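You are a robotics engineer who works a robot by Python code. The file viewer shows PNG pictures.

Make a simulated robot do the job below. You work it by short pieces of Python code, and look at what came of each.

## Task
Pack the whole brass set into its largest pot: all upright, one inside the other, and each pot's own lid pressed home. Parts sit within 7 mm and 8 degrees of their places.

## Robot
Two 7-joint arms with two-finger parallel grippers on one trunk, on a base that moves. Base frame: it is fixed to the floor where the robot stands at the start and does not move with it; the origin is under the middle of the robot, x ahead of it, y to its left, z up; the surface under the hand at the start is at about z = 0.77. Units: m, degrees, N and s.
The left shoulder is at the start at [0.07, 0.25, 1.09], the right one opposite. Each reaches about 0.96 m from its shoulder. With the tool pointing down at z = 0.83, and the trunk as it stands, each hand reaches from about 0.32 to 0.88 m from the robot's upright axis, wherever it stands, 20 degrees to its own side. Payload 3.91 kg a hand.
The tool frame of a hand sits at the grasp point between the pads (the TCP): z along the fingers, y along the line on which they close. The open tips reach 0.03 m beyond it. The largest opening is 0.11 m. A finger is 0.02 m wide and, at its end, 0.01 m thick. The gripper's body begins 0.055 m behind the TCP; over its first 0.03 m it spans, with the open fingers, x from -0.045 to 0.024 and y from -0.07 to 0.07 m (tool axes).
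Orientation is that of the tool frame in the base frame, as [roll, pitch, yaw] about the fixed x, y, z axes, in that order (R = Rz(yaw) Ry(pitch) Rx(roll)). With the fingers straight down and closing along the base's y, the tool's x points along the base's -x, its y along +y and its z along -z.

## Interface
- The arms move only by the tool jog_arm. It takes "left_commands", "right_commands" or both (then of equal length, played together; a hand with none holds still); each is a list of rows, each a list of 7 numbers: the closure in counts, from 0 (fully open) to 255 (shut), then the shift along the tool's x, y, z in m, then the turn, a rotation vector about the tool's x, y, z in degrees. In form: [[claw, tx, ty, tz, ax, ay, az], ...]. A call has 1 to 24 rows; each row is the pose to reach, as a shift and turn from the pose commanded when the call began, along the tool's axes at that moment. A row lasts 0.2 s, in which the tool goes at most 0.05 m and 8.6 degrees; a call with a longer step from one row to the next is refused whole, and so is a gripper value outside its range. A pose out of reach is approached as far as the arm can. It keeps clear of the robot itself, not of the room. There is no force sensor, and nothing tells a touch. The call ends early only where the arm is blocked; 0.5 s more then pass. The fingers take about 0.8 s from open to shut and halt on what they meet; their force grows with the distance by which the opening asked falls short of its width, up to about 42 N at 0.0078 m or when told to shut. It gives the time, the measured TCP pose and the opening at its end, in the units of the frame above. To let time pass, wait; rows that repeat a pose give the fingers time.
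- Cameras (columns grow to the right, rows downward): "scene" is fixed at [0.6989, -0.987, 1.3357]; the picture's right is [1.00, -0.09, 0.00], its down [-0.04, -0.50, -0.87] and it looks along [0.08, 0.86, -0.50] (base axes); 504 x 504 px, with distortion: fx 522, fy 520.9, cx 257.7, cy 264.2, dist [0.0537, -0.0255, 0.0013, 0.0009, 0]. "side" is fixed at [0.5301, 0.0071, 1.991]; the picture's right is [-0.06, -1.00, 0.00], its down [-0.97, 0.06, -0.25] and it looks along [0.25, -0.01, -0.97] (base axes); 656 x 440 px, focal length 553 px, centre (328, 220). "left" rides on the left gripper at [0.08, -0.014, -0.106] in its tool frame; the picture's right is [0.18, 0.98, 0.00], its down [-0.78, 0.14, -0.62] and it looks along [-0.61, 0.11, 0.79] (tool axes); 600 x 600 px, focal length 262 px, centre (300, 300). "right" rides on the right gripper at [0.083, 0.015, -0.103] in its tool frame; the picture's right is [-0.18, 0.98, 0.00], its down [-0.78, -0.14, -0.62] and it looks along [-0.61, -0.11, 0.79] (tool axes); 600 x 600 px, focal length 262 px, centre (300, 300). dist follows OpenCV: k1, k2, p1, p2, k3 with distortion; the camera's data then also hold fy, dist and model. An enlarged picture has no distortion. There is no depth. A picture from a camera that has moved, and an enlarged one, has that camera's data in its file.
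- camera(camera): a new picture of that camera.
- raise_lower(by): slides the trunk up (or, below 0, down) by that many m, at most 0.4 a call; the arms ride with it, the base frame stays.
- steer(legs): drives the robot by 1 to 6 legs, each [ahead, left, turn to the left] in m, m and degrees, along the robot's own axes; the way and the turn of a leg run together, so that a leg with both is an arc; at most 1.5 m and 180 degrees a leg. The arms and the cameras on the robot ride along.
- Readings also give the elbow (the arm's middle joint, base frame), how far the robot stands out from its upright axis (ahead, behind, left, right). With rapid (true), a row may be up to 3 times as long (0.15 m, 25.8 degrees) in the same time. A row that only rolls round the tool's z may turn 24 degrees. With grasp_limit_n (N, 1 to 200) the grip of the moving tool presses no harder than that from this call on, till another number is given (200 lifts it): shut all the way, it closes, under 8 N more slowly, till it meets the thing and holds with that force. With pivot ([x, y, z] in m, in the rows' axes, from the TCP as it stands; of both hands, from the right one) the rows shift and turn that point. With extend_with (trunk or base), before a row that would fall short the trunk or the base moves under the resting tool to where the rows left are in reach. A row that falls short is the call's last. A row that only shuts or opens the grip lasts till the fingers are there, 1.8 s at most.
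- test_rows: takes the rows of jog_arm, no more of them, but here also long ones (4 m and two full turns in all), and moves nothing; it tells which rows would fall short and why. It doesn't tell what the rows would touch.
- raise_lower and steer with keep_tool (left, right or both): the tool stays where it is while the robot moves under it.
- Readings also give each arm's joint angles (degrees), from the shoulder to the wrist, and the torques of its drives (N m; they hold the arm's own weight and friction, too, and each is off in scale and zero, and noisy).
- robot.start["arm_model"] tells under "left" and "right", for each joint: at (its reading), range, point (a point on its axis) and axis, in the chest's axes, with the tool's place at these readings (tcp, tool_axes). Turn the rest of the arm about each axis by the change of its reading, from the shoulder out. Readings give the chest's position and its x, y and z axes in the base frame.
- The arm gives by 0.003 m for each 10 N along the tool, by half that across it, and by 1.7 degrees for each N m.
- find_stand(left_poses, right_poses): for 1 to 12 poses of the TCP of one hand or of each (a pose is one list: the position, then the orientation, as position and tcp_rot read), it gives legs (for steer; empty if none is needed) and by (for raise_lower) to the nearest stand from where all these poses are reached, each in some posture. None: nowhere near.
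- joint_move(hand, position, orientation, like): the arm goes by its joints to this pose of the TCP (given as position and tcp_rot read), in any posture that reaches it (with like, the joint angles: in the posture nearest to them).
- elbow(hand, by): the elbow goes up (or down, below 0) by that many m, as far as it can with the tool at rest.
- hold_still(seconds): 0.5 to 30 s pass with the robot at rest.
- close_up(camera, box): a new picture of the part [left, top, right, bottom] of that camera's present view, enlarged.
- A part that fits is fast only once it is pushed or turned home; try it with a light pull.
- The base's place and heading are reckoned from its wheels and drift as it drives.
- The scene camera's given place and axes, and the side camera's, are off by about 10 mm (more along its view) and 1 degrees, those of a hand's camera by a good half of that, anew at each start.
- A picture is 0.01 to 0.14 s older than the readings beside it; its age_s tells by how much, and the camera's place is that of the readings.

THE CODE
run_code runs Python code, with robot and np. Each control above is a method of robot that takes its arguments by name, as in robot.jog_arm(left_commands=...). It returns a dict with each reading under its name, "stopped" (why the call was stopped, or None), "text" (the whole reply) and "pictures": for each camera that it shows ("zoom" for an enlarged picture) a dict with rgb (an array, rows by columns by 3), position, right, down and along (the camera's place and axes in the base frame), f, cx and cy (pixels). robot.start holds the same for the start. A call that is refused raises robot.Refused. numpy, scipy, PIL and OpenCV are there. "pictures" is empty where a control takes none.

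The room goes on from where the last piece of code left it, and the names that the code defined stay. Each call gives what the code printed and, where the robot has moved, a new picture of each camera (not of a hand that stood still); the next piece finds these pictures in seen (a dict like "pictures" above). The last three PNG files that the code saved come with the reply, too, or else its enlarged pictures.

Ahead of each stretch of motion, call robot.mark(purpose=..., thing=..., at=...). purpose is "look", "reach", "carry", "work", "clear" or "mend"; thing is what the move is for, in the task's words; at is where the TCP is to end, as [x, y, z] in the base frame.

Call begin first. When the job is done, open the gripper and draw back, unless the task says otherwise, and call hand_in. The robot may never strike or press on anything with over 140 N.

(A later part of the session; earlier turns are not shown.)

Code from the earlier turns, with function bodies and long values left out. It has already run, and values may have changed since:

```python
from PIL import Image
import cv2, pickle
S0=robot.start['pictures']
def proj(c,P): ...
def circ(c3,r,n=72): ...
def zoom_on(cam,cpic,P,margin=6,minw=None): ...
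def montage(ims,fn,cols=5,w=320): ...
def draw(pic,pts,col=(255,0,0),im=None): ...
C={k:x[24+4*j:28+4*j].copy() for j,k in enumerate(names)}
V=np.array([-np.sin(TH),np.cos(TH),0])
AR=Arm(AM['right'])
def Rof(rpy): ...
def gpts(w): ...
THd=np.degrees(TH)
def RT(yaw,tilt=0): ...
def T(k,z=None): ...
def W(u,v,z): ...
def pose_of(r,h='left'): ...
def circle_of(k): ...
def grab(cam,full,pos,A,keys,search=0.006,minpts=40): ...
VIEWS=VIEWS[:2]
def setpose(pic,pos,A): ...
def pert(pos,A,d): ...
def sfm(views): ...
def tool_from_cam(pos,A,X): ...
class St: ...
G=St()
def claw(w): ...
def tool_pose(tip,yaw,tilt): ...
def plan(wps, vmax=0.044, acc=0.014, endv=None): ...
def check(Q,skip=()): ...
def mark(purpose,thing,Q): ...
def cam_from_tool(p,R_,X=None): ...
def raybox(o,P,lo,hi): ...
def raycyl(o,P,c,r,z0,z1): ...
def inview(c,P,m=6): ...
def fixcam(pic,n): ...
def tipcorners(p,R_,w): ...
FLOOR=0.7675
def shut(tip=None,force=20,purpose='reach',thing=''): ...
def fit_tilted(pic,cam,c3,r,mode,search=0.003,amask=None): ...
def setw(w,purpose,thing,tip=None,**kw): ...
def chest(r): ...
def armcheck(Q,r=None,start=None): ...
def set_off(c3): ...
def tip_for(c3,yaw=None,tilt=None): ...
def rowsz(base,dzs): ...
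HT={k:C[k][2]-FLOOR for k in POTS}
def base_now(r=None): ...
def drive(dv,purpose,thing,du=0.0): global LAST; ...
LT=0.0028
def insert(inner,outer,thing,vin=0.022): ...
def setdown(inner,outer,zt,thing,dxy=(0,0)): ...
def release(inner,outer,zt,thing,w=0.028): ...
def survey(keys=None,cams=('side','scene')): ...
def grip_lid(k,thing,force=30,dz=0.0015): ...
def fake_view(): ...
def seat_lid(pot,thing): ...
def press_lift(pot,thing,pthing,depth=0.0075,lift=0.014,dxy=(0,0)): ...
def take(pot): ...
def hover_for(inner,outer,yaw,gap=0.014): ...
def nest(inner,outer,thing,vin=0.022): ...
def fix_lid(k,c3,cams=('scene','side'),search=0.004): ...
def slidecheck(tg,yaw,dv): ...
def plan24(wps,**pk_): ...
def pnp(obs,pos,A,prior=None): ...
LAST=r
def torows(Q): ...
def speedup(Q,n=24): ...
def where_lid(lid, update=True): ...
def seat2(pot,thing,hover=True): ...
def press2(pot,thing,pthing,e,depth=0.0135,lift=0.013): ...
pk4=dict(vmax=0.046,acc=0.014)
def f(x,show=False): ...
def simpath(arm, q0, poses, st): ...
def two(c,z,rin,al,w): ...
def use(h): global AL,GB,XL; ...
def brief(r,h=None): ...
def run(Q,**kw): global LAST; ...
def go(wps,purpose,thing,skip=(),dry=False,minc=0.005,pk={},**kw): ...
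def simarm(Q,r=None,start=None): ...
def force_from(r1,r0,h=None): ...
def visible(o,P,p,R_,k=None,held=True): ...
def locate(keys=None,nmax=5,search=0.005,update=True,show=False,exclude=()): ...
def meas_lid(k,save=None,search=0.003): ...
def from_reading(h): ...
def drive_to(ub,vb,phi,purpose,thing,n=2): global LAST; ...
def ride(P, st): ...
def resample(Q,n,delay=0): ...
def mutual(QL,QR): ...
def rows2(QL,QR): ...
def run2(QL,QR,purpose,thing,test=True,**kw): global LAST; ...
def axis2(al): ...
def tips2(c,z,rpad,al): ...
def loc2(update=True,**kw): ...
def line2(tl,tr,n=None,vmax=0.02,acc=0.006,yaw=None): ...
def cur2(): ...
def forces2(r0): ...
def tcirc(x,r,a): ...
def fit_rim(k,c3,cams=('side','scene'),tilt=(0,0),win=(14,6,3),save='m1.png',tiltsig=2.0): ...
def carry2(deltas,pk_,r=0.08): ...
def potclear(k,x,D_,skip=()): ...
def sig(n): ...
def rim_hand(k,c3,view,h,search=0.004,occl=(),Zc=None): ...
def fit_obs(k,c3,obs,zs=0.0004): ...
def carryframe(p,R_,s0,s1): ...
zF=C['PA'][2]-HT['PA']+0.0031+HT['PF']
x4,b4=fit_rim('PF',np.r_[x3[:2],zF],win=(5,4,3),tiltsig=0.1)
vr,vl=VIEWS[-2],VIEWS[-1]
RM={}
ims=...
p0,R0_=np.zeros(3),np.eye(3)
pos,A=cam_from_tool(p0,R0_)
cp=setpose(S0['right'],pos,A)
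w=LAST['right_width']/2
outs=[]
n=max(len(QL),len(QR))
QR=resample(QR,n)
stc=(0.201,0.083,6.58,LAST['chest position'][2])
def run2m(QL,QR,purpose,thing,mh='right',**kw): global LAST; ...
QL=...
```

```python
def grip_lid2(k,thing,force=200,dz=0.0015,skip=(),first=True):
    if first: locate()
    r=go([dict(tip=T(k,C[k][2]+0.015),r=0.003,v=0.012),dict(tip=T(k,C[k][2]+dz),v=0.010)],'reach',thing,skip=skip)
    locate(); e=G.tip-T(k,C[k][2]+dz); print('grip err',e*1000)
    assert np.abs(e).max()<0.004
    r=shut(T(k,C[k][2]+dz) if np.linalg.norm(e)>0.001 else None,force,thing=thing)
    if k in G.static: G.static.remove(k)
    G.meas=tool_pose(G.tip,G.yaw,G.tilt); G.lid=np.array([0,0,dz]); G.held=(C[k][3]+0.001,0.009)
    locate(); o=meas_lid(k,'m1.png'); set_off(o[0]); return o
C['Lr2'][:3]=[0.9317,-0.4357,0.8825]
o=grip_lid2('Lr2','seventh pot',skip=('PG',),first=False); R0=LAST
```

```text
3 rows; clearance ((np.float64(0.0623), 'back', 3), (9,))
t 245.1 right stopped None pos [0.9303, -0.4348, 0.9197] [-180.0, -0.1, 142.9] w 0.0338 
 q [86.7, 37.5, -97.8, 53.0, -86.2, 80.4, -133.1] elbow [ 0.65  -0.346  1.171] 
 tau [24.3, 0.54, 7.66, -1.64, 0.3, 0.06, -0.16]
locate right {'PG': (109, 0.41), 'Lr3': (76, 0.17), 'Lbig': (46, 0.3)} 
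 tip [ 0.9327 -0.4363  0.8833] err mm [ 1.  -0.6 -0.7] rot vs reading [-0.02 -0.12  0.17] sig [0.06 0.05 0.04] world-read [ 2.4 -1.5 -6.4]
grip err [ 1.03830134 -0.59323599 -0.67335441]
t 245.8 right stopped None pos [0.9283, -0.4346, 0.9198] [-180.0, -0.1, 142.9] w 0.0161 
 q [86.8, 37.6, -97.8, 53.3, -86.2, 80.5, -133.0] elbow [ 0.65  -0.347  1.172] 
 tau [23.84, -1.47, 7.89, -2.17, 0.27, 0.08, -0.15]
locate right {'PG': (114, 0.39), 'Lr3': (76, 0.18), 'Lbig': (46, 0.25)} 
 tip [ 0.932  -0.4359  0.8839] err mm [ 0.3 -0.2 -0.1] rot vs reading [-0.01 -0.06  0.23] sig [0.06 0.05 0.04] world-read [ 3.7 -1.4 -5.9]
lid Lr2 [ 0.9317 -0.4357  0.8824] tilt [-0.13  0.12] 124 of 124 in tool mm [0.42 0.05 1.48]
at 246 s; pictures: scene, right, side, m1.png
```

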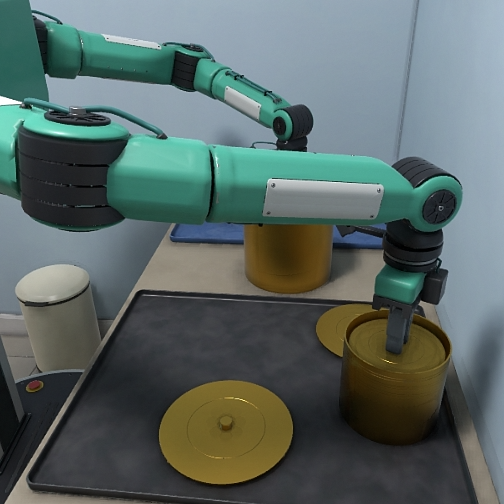

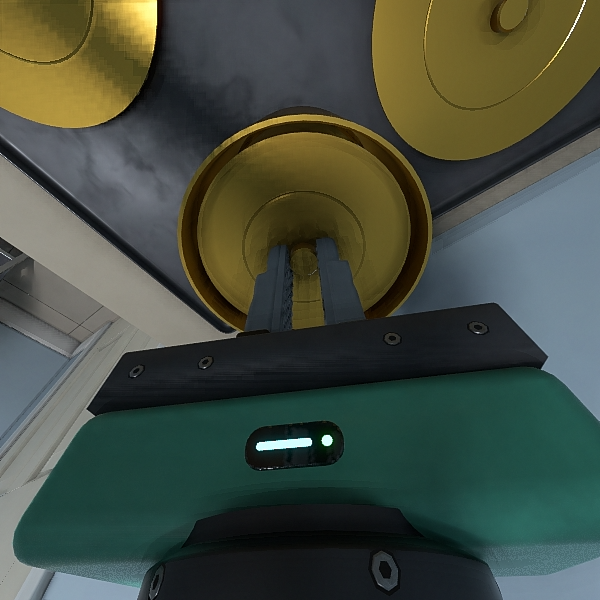

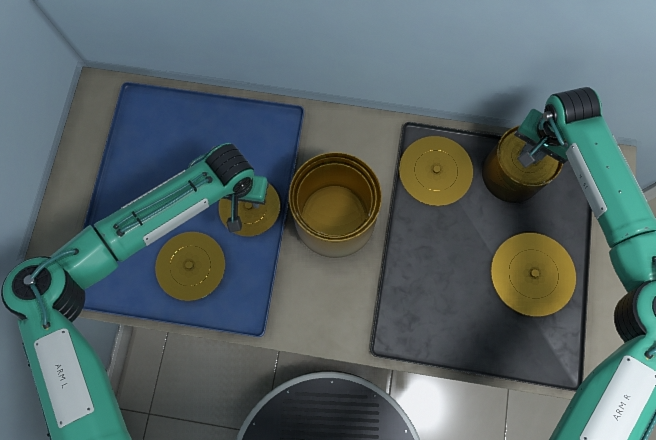

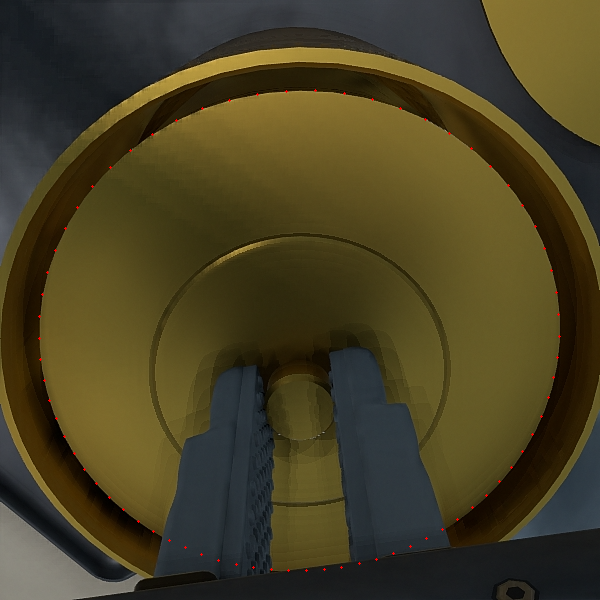

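```python
base=G.tip.copy()
Q=rowsz(base,[0.002,0.005,0.010,0.016]); mark('carry','seventh pot',Q); r=run(Q)
print('force',force_from(LAST,R0))
locate(); o=meas_lid('Lr2'); set_off(o[0])
z=zoom_on('scene',fixcam(S0['scene'],'scene'),np.r_[circ(C['PG'][:3]+[0,0,.04],.08),circ(T('PG',.86),.08)]); Image.fromarray(z['rgb']).save('m1.png')
```

```text
t 247.2 right stopped None pos [0.9281, -0.4349, 0.9365] [-180.0, -0.2, 142.9] w 0.0161 
 q [88.1, 38.1, -97.5, 54.2, -86.2, 81.9, -132.5] elbow [ 0.65  -0.354  1.18 ] 
 tau [30.0, 0.5, 11.34, -2.21, 0.27, 0.0, -0.16]
force [ 0.1 -0.4 10.1]
locate right {'PG': (61, 0.31), 'Lr3': (82, 0.14), 'Lbig': (50, 0.26)} 
 tip [ 0.9325 -0.4361  0.8997] err mm [ 0.5 -0.1 -0.2] rot vs reading [-0.04 -0.14  0.19] sig [0.06 0.05 0.04] world-read [ 4.4 -1.2 -6.8]
lid Lr2 [ 0.9322 -0.4358  0.8983] tilt [-0.14  0.03] 124 of 124 in tool mm [0.43 0.03 1.42]
at 247 s; pictures: scene, right, side, m1.png
```

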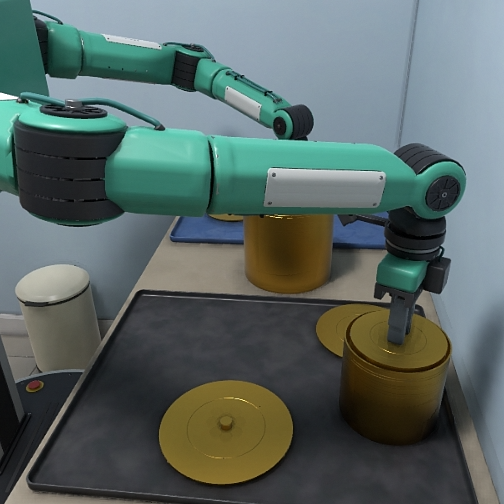

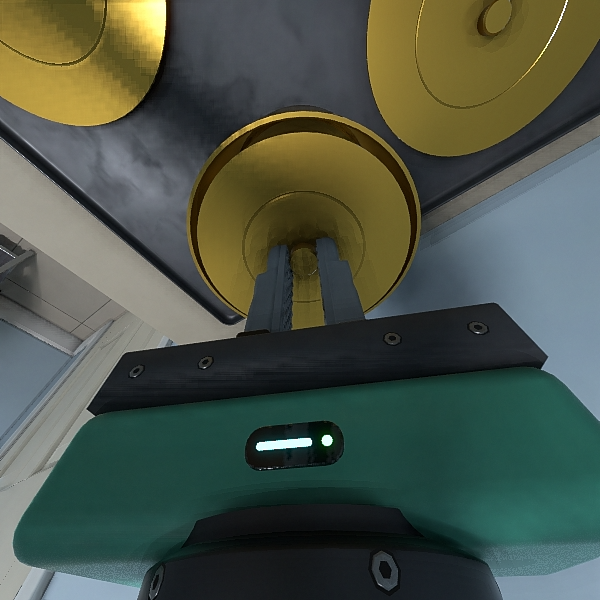

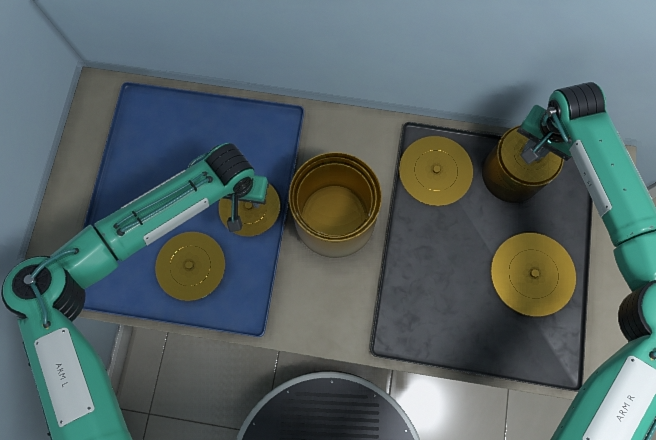

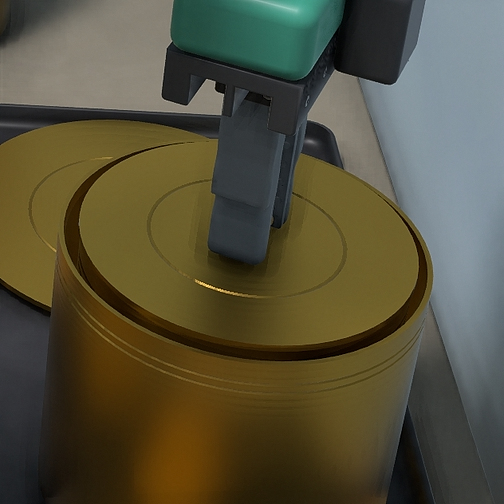

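```python
G.held=(C['PB'][3]+0.002,HT['PB']+LT+0.002); zpk=FLOOR+HT['PB']+LT; PK=W(.81,-.105,zpk); top=C['PG'][2]+HT['PB']+LT+0.030
wps=[dict(tip=tip_for(T('PG',top)),r=0.022),dict(tip=tip_for(np.r_[PK[:2],top-0.015]),r=0.08),dict(tip=tip_for(PK+[0,0,0.009]))]
pkg=dict(vmax=0.029,acc=0.006)
Q=go(wps,'carry','seventh pot',skip=('PG',),dry=True,pk=pkg); armcheck(Q)
cs=Q[:,:3]+RT(G.yaw+THd,0)@G.lid
print(np.round(np.c_[np.linalg.norm(cs[:,:2]-C['PG'][:2],axis=1),cs[:,2]-HT['PB']-LT-C['PG'][2]]*1000,1).tolist())
print(np.round(np.linalg.norm(np.diff(np.r_[[G.tip]*2,Q[:,:3],Q[-1:,:3]],2,axis=0),axis=1)/0.04,2))
```

```text
24 rows; clearance ((np.float64(0.0614), 'back', 0), (np.float64(0.0561), 'back', 0))
arm clearance (0.069, 'back', 0, 3) end q [  90.   49. -101.  103.  -93.   79.  -94.] elbow [ 0.615 -0.413  1.18 ] limit margins [70. 61. 46. 40. 71. 22. 40.]
[[1.1, -103.7], [1.0, -93.0], [0.8, -76.3], [0.7, -53.7], [0.5, -27.3], [0.3, -5.7], [0.1, 10.0], [3.7, 22.2], [14.7, 28.3], [28.2, 28.1], [46.6, 26.9], [70.9, 25.3], [99.4, 23.5], [128.0, 21.6], [155.1, 19.6], [179.1, 14.4], [200.9, 3.0], [216.9, -15.6], [225.5, -38.7], [228.1, -63.2], [228.1, -85.7], [228.1, -102.4], [228.1, -113.2], [228.1, -118.1]]
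[0.12 0.14 0.15 0.15 0.1  0.12 0.15 0.13 0.24 0.17 0.13 0.15 0.1  0.
 0.04 0.11 0.17 0.23 0.22 0.16 0.08 0.15 0.15 0.15 0.12]
at 247 s; pictures: none, as the robot has not moved
```

```python
r=go(wps,'carry','seventh pot',skip=('PG',),pk=pkg)
print('force',force_from(LAST,R0))
c=where_lid('Lr2'); print((c-PK)*1000)
Image.fromarray(np.zeros((8,8,3),np.uint8)).save('m0.png')
```

```text
24 rows; clearance ((np.float64(0.0614), 'back', 0), (np.float64(0.0561), 'back', 0))
t 252.4 right stopped None pos [0.7658, -0.2753, 0.9281] [-180.0, -0.1, 142.9] w 0.0161 
 q [89.6, 49.1, -100.3, 102.8, -92.7, 79.6, -94.4] elbow [ 0.602 -0.414  1.186] 
 tau [19.42, 0.11, 10.31, -0.59, 0.22, 0.09, -0.12]
force [-0.9  0.9  1.9]
locate right {'Lbig': (132, 0.17), 'Lr3': (44, 0.21)} 
 tip [ 0.7683 -0.2748  0.8904] err mm [-1.3  0.1  0.1] rot vs reading [0.05 0.05 0.18] sig [0.28 0.25 0.06] world-read [ 2.5  0.5 -7.7]
lid Lr2 [ 0.7679 -0.2745  0.8889] tilt [ 0.05 -0.03] 107 of 124 in tool mm [0.46 0.04 1.44]
fixed cams lid [ 0.7682 -0.2747  0.8891] minus expected mm [ 0.3 -0.2  0.2] [('scene', 109), ('side', 102)]
[-1.06821316 -0.11690679  9.21808886]
at 252 s; pictures: scene, right, side, m0.png
```

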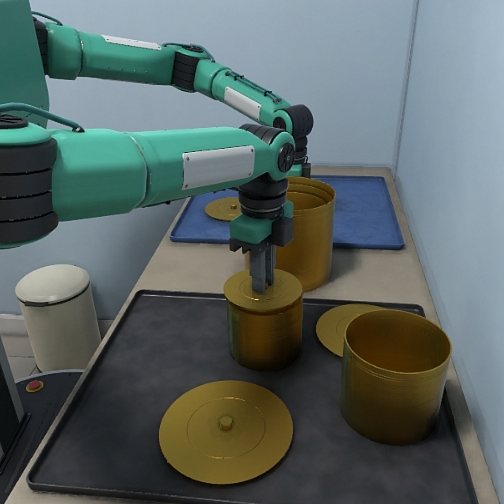

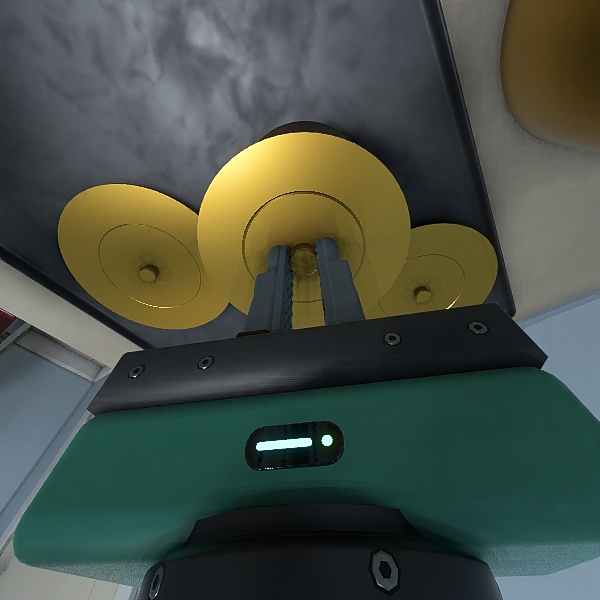

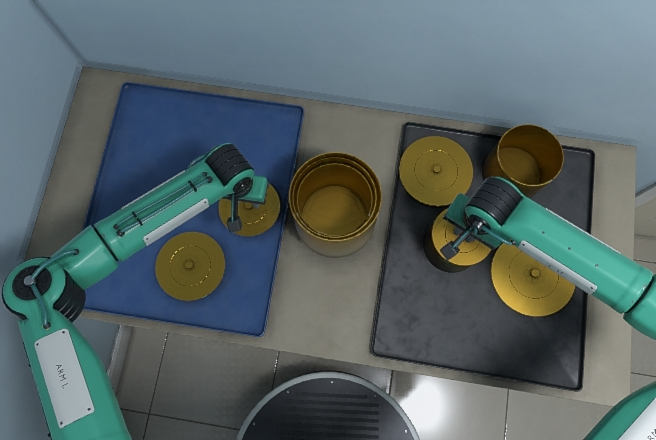

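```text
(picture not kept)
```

```python
R1=LAST; base=G.tip.copy()
Q=rowsz(base,[-0.004,-0.008,-0.0105]); mark('carry','seventh pot',Q); r=run(Q)
print('force change',force_from(LAST,R1))
locate(update=False); o=meas_lid('Lr2'); print('z-zpk',(o[0][2]-zpk)*1000)
if o[0][2]-zpk<0.0009:
    r=setw(0.034,'clear','seventh pot'); G.held=None
    locate(); o=meas_lid('Lr2','m1.png')
```

```text
t 253.3 right stopped None pos [0.7649, -0.2742, 0.9202] [-179.7, 0.1, 142.9] w 0.0161 
 q [89.0, 48.6, -101.2, 102.2, -93.3, 78.6, -94.4] elbow [ 0.607 -0.411  1.189] 
 tau [17.35, -1.07, 8.14, -0.71, 0.31, 0.05, -0.09]
force change [-0.1  0.6 -5.4]
locate right {'Lbig': (100, 0.16), 'Lr3': (43, 0.21)} 
 tip [ 0.7685 -0.2741  0.8833] err mm [-0.   0.9  3.3] rot vs reading [0.28 0.11 0.21] sig [0.29 0.25 0.06] world-read [ 3.7  0.1 -6.9]
lid Lr2 [ 0.7679 -0.2737  0.882 ] tilt [ 2.49 -0.7 ] 93 of 124 in tool mm [ 0.68 -0.04  1.28]
z-zpk 2.1840127162778833
at 253 s; pictures: scene, right, side, 836_zoom.png, 837_zoom.png, 838_zoom.png
```

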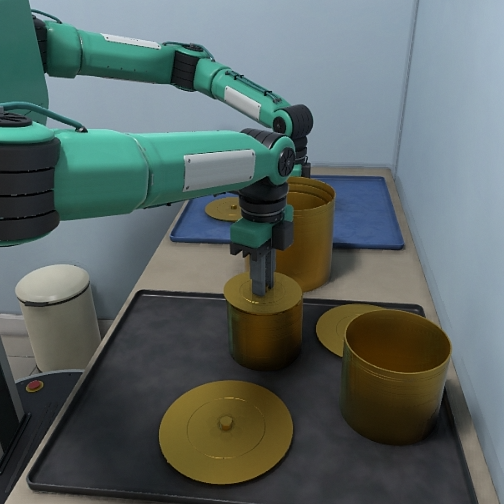

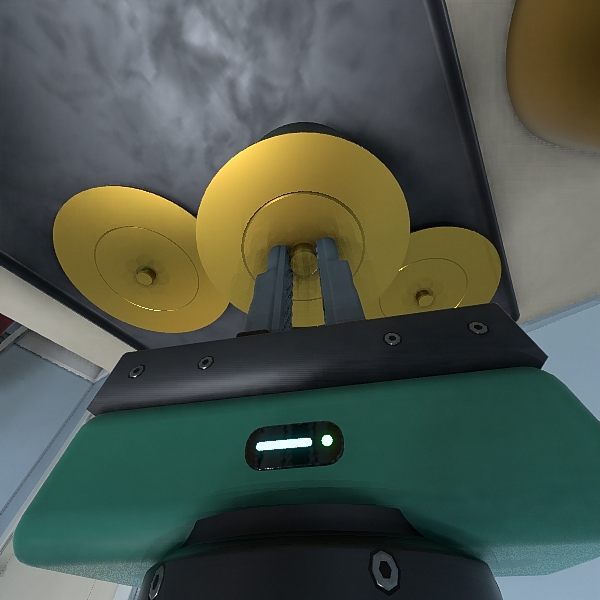

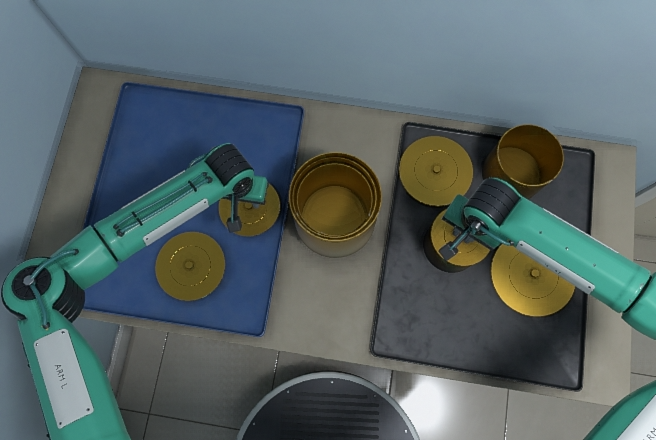

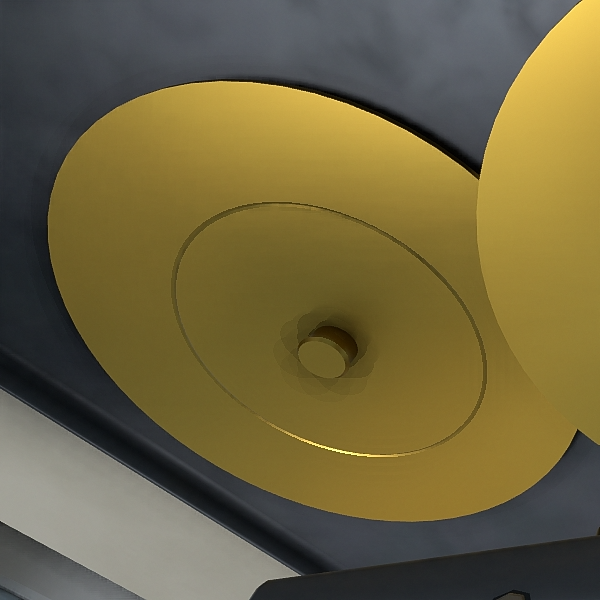

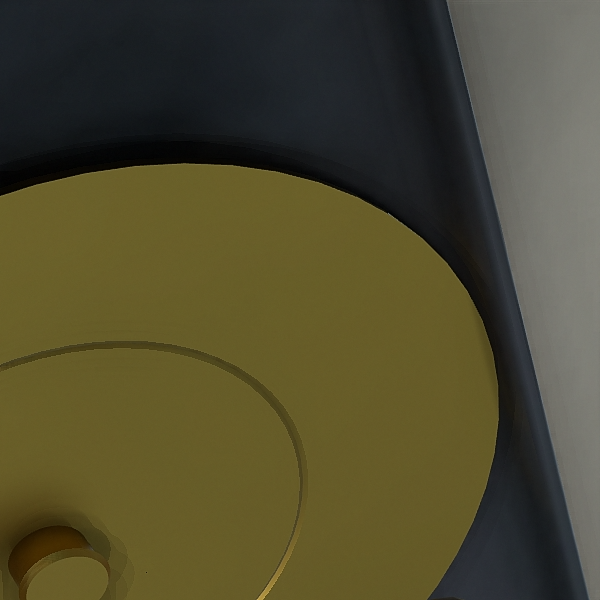

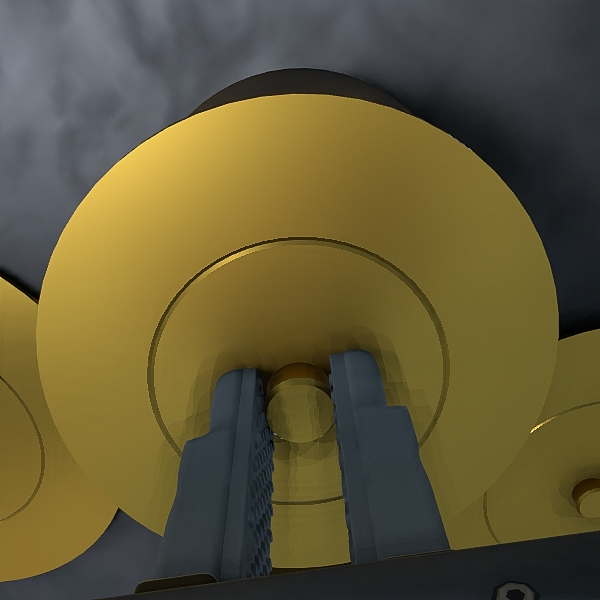

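```python
c3=o[0]
ims=[]
for n in ('scene','side'):
    z=zoom_on(n,fixcam(S0[n],n),np.r_[circ(c3+[0,0,.02],.075),circ(np.r_[c3[:2],FLOOR],.075)]); cz=fixcam(z,n)
    ot=fit_tilted(z,cz,c3,C['Lr2'][3],'step',search=0.003); print(n,np.round(ot[0],4),np.round(ot[1],2),ot[2])
    ims.append(draw(z,np.r_[proj(cz,circ(np.r_[c3[:2],FLOOR],C['PB'][3]+.00125,60)),proj(cz,circ(np.r_[c3[:2],zpk],C['Lr2'][3],60))]-0.5))
montage(ims,'m1.png',cols=2,w=800)
```

```text
scene [ 0.7686 -0.2724  0.8796] [ 0.07 -0.15] 59
side [ 0.7677 -0.273   0.8879] [0.16 0.07] 107
at 253 s; pictures: m1.png
```

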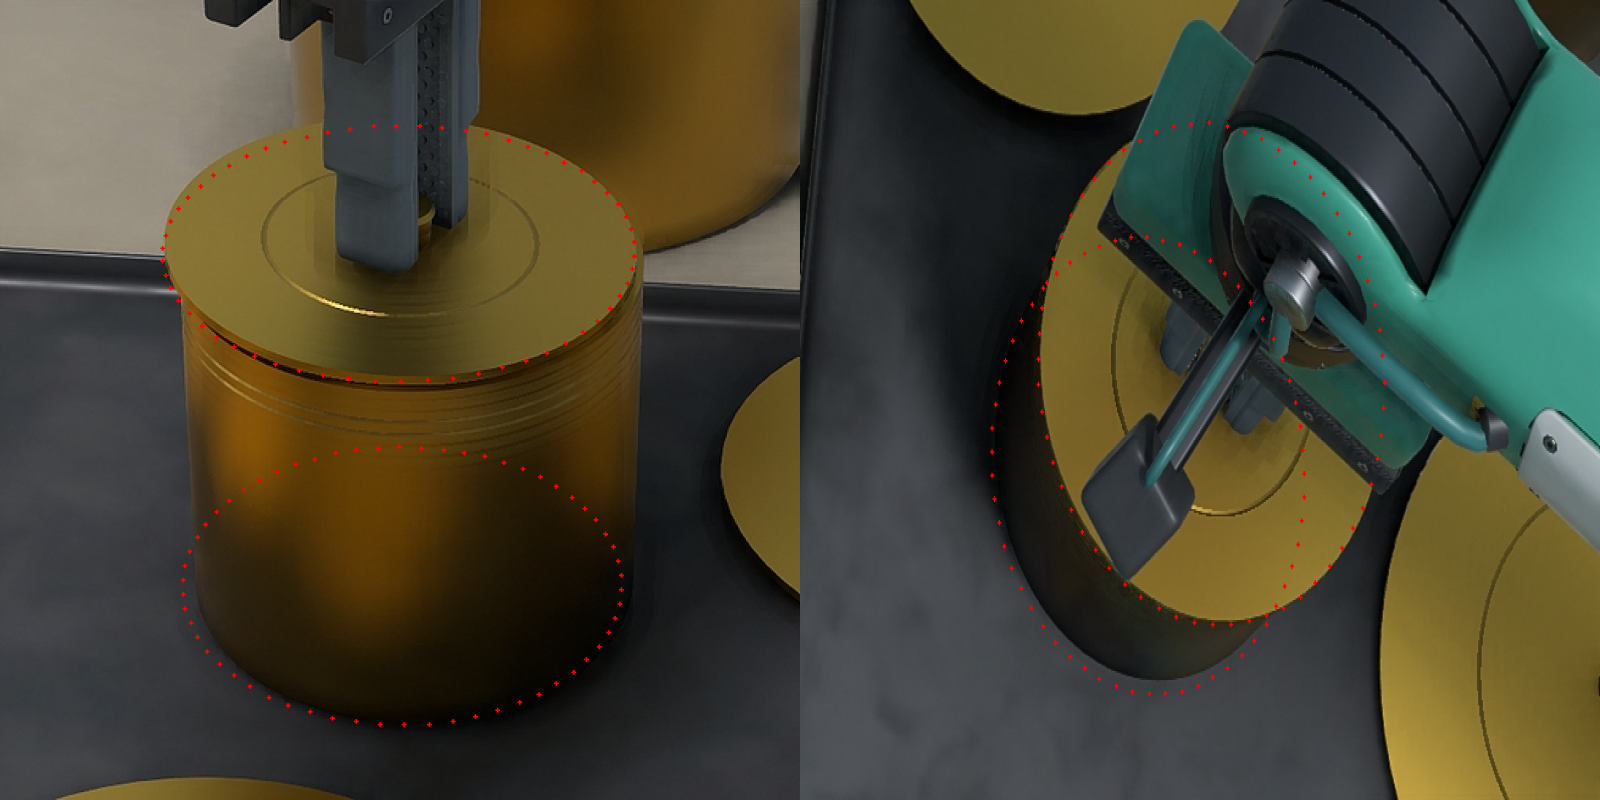

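```python
G.tip=G.tip+G.err*[1,1,0]+[0,0,0.001]
C['PB']=np.r_[0.7715,-0.2725,FLOOR+HT['PB'],C['PB'][3]]; G.pots.append('PB'); G.held=(C['Lr2'][3]+0.001,0.009)
LP=W(.658,-.10,0.7744)
wps=[dict(tip=G.tip+[0,0,0.028],r=0.012),dict(tip=tip_for(np.r_[LP[:2],0.905],165),yaw=165,r=0.035),dict(tip=tip_for(LP+[0,0,0.009],165))]
Q=go(wps,'mend','seventh lid',skip=('PB',),dry=True,pk=dict(vmax=0.04,acc=0.014)); armcheck(Q)
t0=G.tip.copy(); G.tip=Q[1,:3].copy(); print(check(Q[2:])); G.tip=t0
print(np.round(np.c_[np.linalg.norm(Q[:,:2]-C['PB'][:2],axis=1),Q[:,2]-C['PB'][2]]*1000,1).tolist())
cp=fixcam(S0['side'],'side'); im=robot.camera(camera='side')['pictures']['side']
Image.fromarray(draw(im,proj(cp,circ(LP,0.063,60)))).save('m1.png')
```

```text
12 rows; clearance ((np.float64(0.1058), 'P11', 0), (np.float64(0.095), 'PG', 1))
arm clearance (0.107, 'PB', 11, 3) end q [  79.   54. -109.  123. -111.   71.  -84.] elbow [ 0.583 -0.44   1.132] limit margins [78. 72. 38. 15. 53. 34. 78.]
((np.float64(0.0285), 'PB', 0), (np.float64(0.0185), 'PB', 4))
[[3.4, 13.2], [5.5, 28.5], [19.2, 31.7], [44.5, 31.2], [81.4, 30.6], [115.6, 30.0], [139.5, 25.2], [152.5, 4.7], [153.3, -23.4], [153.3, -59.3], [153.3, -83.0], [153.3, -92.2]]
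at 253 s; pictures: m1.png
```

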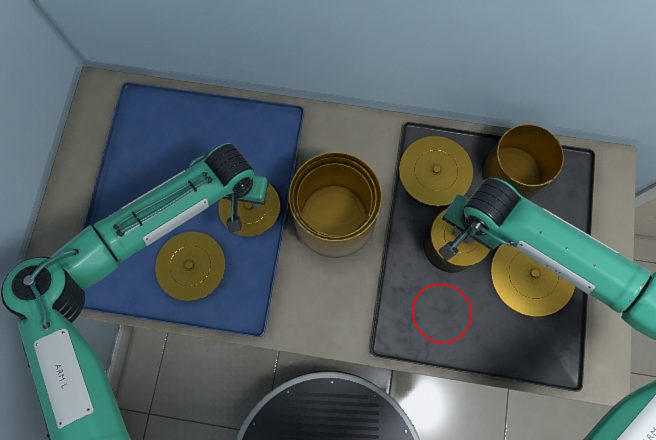

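```python
Q=rowsz(G.tip.copy(),[0.005,0.015,0.024]); mark('mend','seventh lid',Q); r=run(Q)
c=where_lid('Lr2')
z=zoom_on('scene',fixcam(S0['scene'],'scene'),np.r_[circ(c+[0,0,.02],.075),circ(np.r_[c[:2],FLOOR],.075)]); Image.fromarray(z['rgb']).resize((800,800)).save('m1.png')
```

```text
t 254.3 right stopped None pos [0.7649, -0.2734, 0.9417] [-180.0, -0.1, 142.9] w 0.0161 
 q [90.6, 49.1, -100.0, 103.0, -91.9, 80.5, -94.4] elbow [ 0.606 -0.413  1.197] 
 tau [19.99, 0.34, 9.91, -1.65, 0.2, 0.17, -0.1]
locate right {'Lbig': (126, 0.15), 'Lr3': (46, 0.18)} 
 tip [ 0.769  -0.2741  0.9047] err mm [ 0.5 -0.  -0.3] rot vs reading [0.03 0.02 0.19] sig [0.3  0.23 0.06] world-read [ 4.1 -0.8 -7. ]
lid Lr2 [ 0.7684 -0.2738  0.9034] tilt [ 2.27 -0.78] 91 of 124 in tool mm [ 0.67 -0.04  1.28]
fixed cams lid [ 0.7684 -0.2739  0.9059] minus expected mm [ 0.  -0.1  2.5] [('scene', 48), ('side', 91)]
fixed cams lid [ 0.7684 -0.2739  0.906 ] minus expected mm [ 0.  -0.   0.1] [('scene', 49), ('side', 97)]
at 254 s; pictures: scene, right, side, m1.png
```

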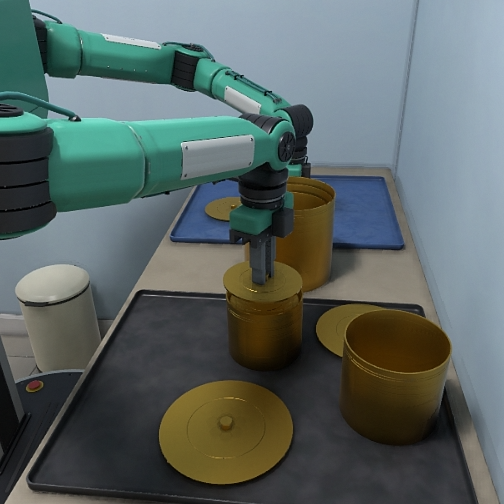

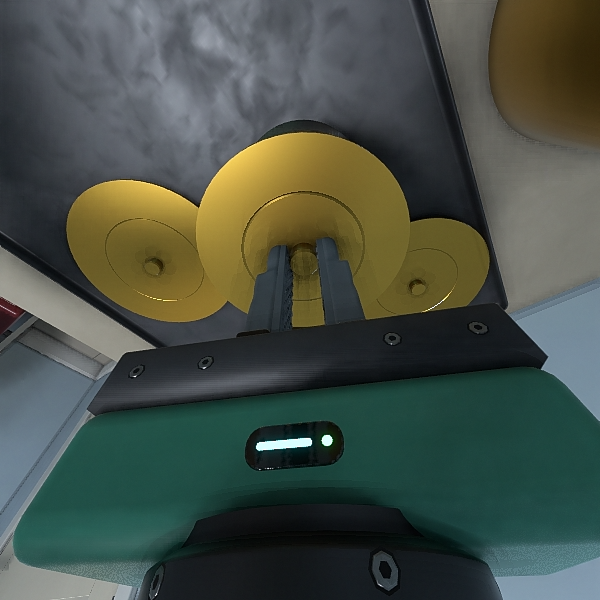

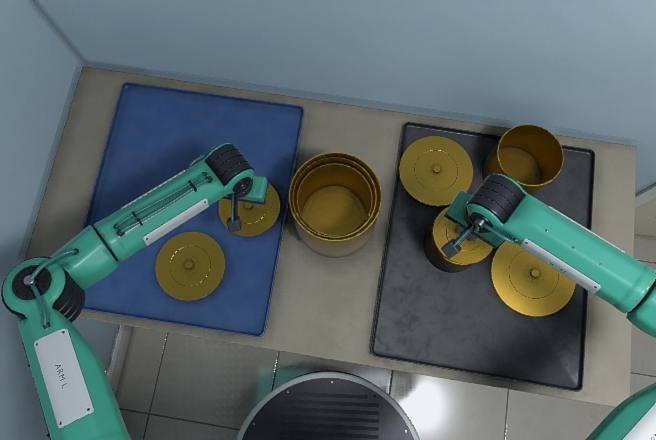

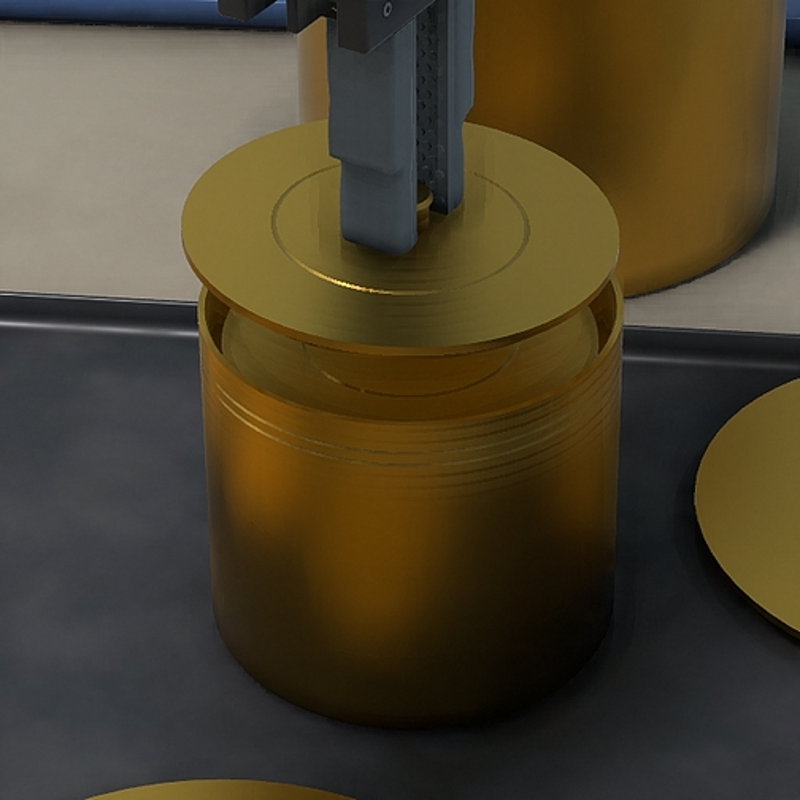

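```python
G.tip=np.array([0.769,-0.2741,0.9047])
wps=[dict(tip=tip_for(np.r_[LP[:2],0.905],165),yaw=165,r=0.03),dict(tip=tip_for(LP+[0,0,0.010],165))]
r=go(wps,'mend','seventh lid',pk=dict(vmax=0.04,acc=0.014))
locate(); o=meas_lid('Lr2'); set_off(o[0]); print((o[0]-LP)*1000)
Image.fromarray(np.zeros((8,8,3),np.uint8)).save('m0.png')
```

```text
11 rows; clearance ((np.float64(0.0276), 'PB', 0), (np.float64(0.0186), 'PB', 0))
t 256.9 right stopped None pos [0.6188, -0.2389, 0.8235] [-179.8, -0.5, 152.8] w 0.0161 
 q [79.3, 54.3, -108.6, 123.3, -110.9, 71.3, -84.8] elbow [ 0.579 -0.444  1.143] 
 tau [14.99, 0.94, 7.94, 2.87, 0.15, 0.13, -0.16]
nothing seen
lid Lr2 [ 0.6218 -0.2374  0.7844] tilt [ 2.88 -0.35] 93 of 124 in tool mm [ 0.68 -0.03  1.28]
[-0.01136717  0.02178117 10.00763984]
at 257 s; pictures: scene, right, side, m0.png
```

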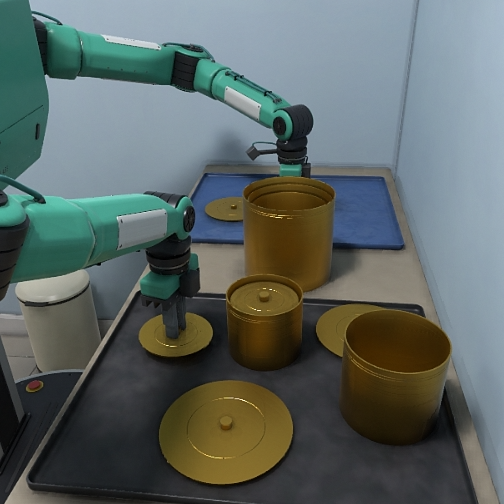

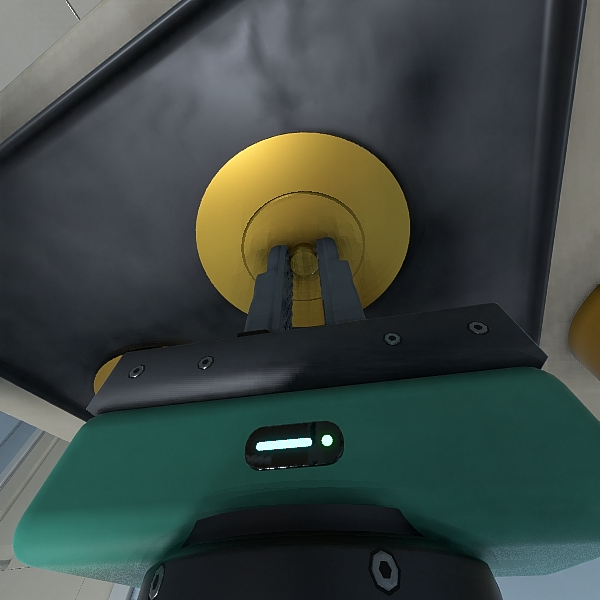

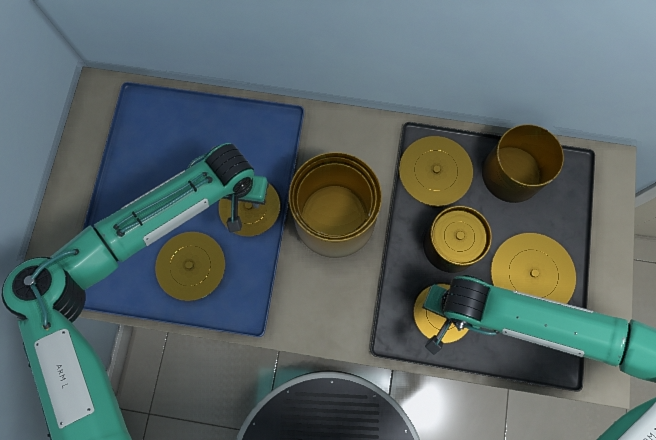

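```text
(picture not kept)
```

```python
Q=rowsz(G.tip.copy(),[-0.005,-0.0095]); mark('mend','seventh lid',Q); r=run(Q)
r=setw(0.034,'clear','seventh lid'); G.held=None
cl=fix_lid('Lr2',LP,search=0.005)
xB,bB=fit_rim('PB',C['PB'][:3],win=(10,5,3),tiltsig=0.3,save=None)
z1=FLOOR+0.0031+HT['PC']+LT; print('expected z',z1)
c1=fix_lid('Lr1',np.r_[xB[:2],z1],search=0.004); print('Lr1-PB',(c1-xB)*1000)
montage(G.fixims,'m1.png',cols=2,w=750)
```

```text
t 257.7 right stopped None pos [0.6198, -0.2388, 0.8146] [-179.9, -0.2, 152.9] w 0.0161 
 q [78.4, 53.9, -108.9, 122.6, -112.0, 70.5, -84.8] elbow [ 0.576 -0.44   1.137] 
 tau [13.6, 2.09, 7.39, 2.07, 0.2, 0.34, -0.13]
t 258.3 right stopped None pos [0.6188, -0.2388, 0.8132] [-180.0, -0.3, 152.9] w 0.0339 
 q [78.3, 54.0, -109.0, 122.5, -112.1, 70.4, -84.9] elbow [ 0.576 -0.439  1.134] 
 tau [14.37, 0.71, 7.67, 1.68, 0.36, 0.12, -0.18]
fixed cams lid [ 0.6214 -0.2383  0.7744] minus expected mm [-0.3 -0.9 -0. ] [('scene', 158), ('side', 114)]
rim PB [ 0.771  -0.2744  0.8767] tilt [0.08 0.08] bottom [ 0.7709 -0.2746  0.7672] [('side', 240), ('scene', 213)]
expected z 0.864958609327343
fixed cams lid [ 0.7709 -0.2732  0.8646] minus expected mm [-0.1  1.2 -0.4] [('scene', 105), ('side', 168)]
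Traceback (most recent call last):
  File "code114", line 7, in <module>
    c1=fix_lid('Lr1',np.r_[xB[:2],z1],search=0.004); print('Lr1-PB',(c1-xB)*1000)
                                                                     ~~^~~
ValueError: operands could not be broadcast together with shapes (3,) (5,)
at 258 s; pictures: scene, right, side, 862_zoom.png, 863_zoom.png, 864_zoom.png
```

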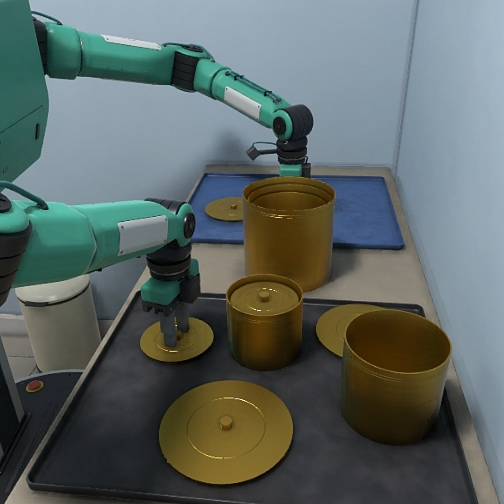

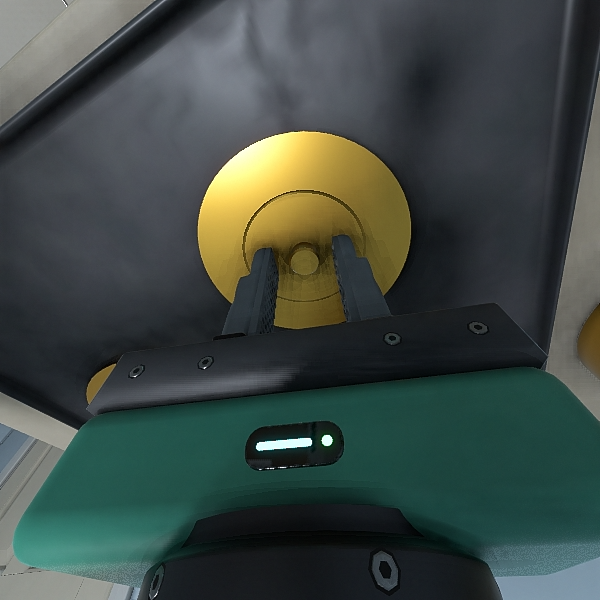

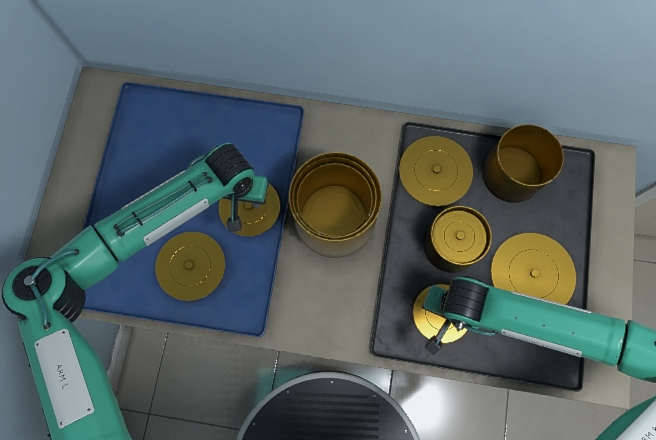

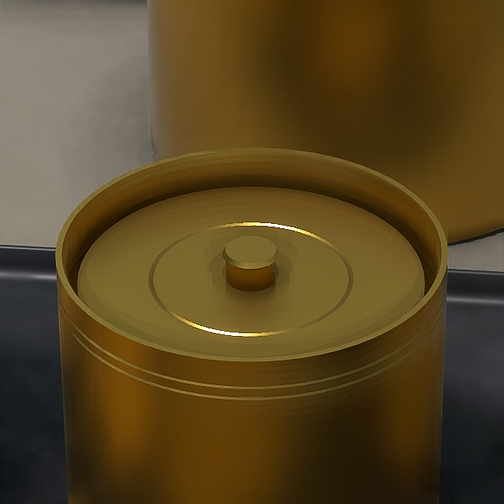

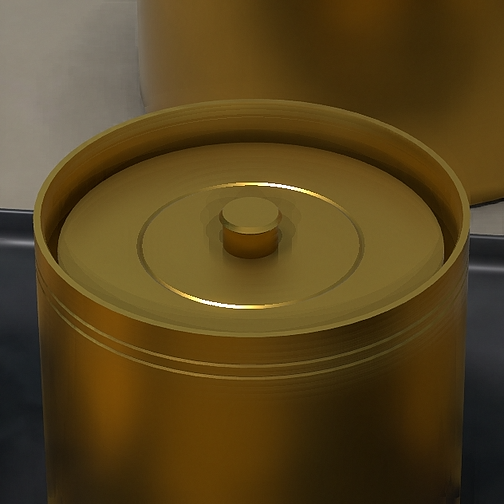

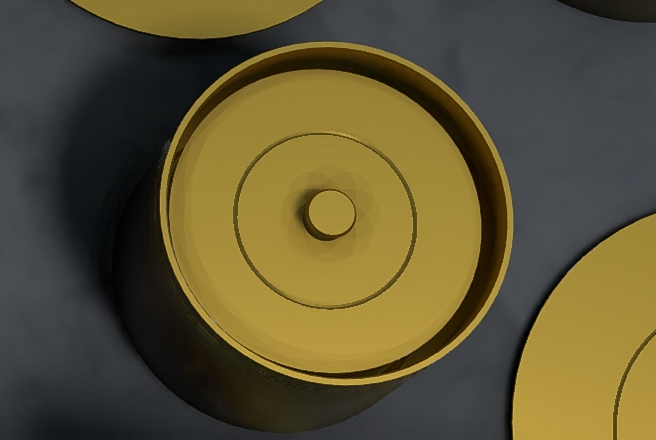

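```python
C['PB'][:3]=xB[:3]; C['Lr1'][:3]=c1; C['Lr2'][:3]=cl
for k in ('PB','Lr2'):
    if k not in G.static: G.static.append(k)
locate(search=0.004)
zin=C['PG'][2]-0.048
wps=[dict(tip=G.tip*[1,1,0]+[0,0,0.925],r=0.045),dict(tip=T('PG',0.925),yaw=155,w=0.08,r=0.03),dict(tip=T('PG',zin),v=0.022)]
Q=go(wps,'reach','eighth pot',skip=('PG',),dry=True,pk=pk4); armcheck(Q)
m=9
for q in np.concatenate([np.linspace(a,b,4) for a,b in zip(Q[:-1],Q[1:])]):
    p,R_=tool_pose(q[:3],q[3],q[4]); P=gpts(q[5]-0.01)@R_.T+p
    d=np.hypot(np.linalg.norm(P[:,:2]-C['PG'][:2],axis=1)-C['PG'][3],np.maximum(P[:,2]-C['PG'][2],0)); m=min(m,d.min())
print('wall',m)
```

```text
locate right {'Lr2': (108, 0.15)} 
 tip [ 0.6219 -0.239   0.776 ] err mm [-0.5 -1.3 -0.2] rot vs reading [-0.    0.01 -0.  ] sig [0.24 0.24 0.07] world-read [ 3.2 -0.2 -7.2]
19 rows; clearance ((np.float64(0.04), 'PB', 1), (9,))
arm clearance (0.07, 'back', 15, 3) end q [  84.   36.  -99.   51.  -86.   77. -134.] elbow [ 0.658 -0.338  1.146] limit margins [77. 59. 38. 15. 53. 31. 38.]
wall 0.012286322862202395
at 258 s; pictures: 866_zoom.png
```

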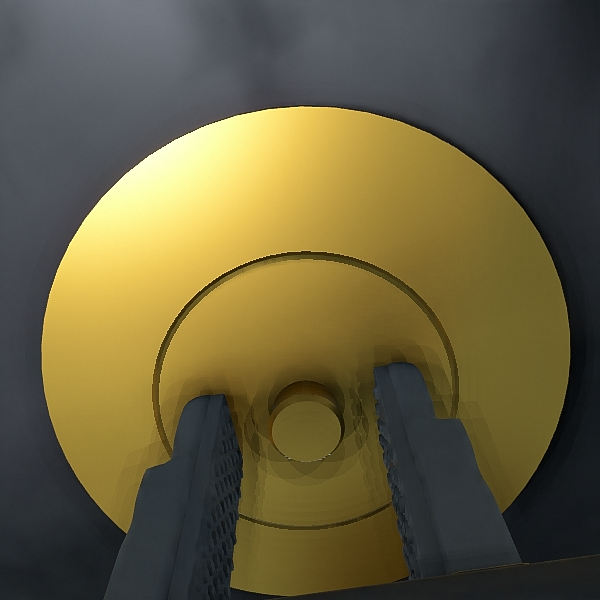

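```python
r=go(wps,'reach','eighth pot',skip=('PG',),pk=pk4)
locate(search=0.007); print((G.tip-T('PG',zin))*1000)
xG,bG=fit_rim('PG',C['PG'][:3],win=(6,4,3),tiltsig=0.3)
```

```text
19 rows; clearance ((np.float64(0.04), 'PB', 1), (9,))
t 262.5 right stopped None pos [0.9308, -0.4334, 0.8816] [-179.9, -0.1, 143.2] w 0.0798 
 q [84.1, 36.3, -99.3, 51.0, -85.8, 77.0, -134.1] elbow [ 0.65  -0.342  1.159] 
 tau [24.48, 0.46, 7.56, -1.6, 0.15, 0.04, -0.17]
locate right {'PG': (82, 0.22), 'Lr3': (64, 0.18)} 
 tip [ 0.9331 -0.435   0.8453] err mm [ 1.7 -0.  -1.3] rot vs reading [-0.02 -0.05  0.09] sig [0.13 0.09 0.05] world-read [ 2.4 -1.6 -6.3]
[ 1.73143517 -0.03310879 -1.30800442]
rim PG [ 0.9317 -0.4353  0.8947] tilt [-0.05 -0.05] bottom [ 0.9318 -0.4351  0.7676] [('side', 142), ('scene', 137)]
at 263 s; pictures: scene, right, side, m1.png
```

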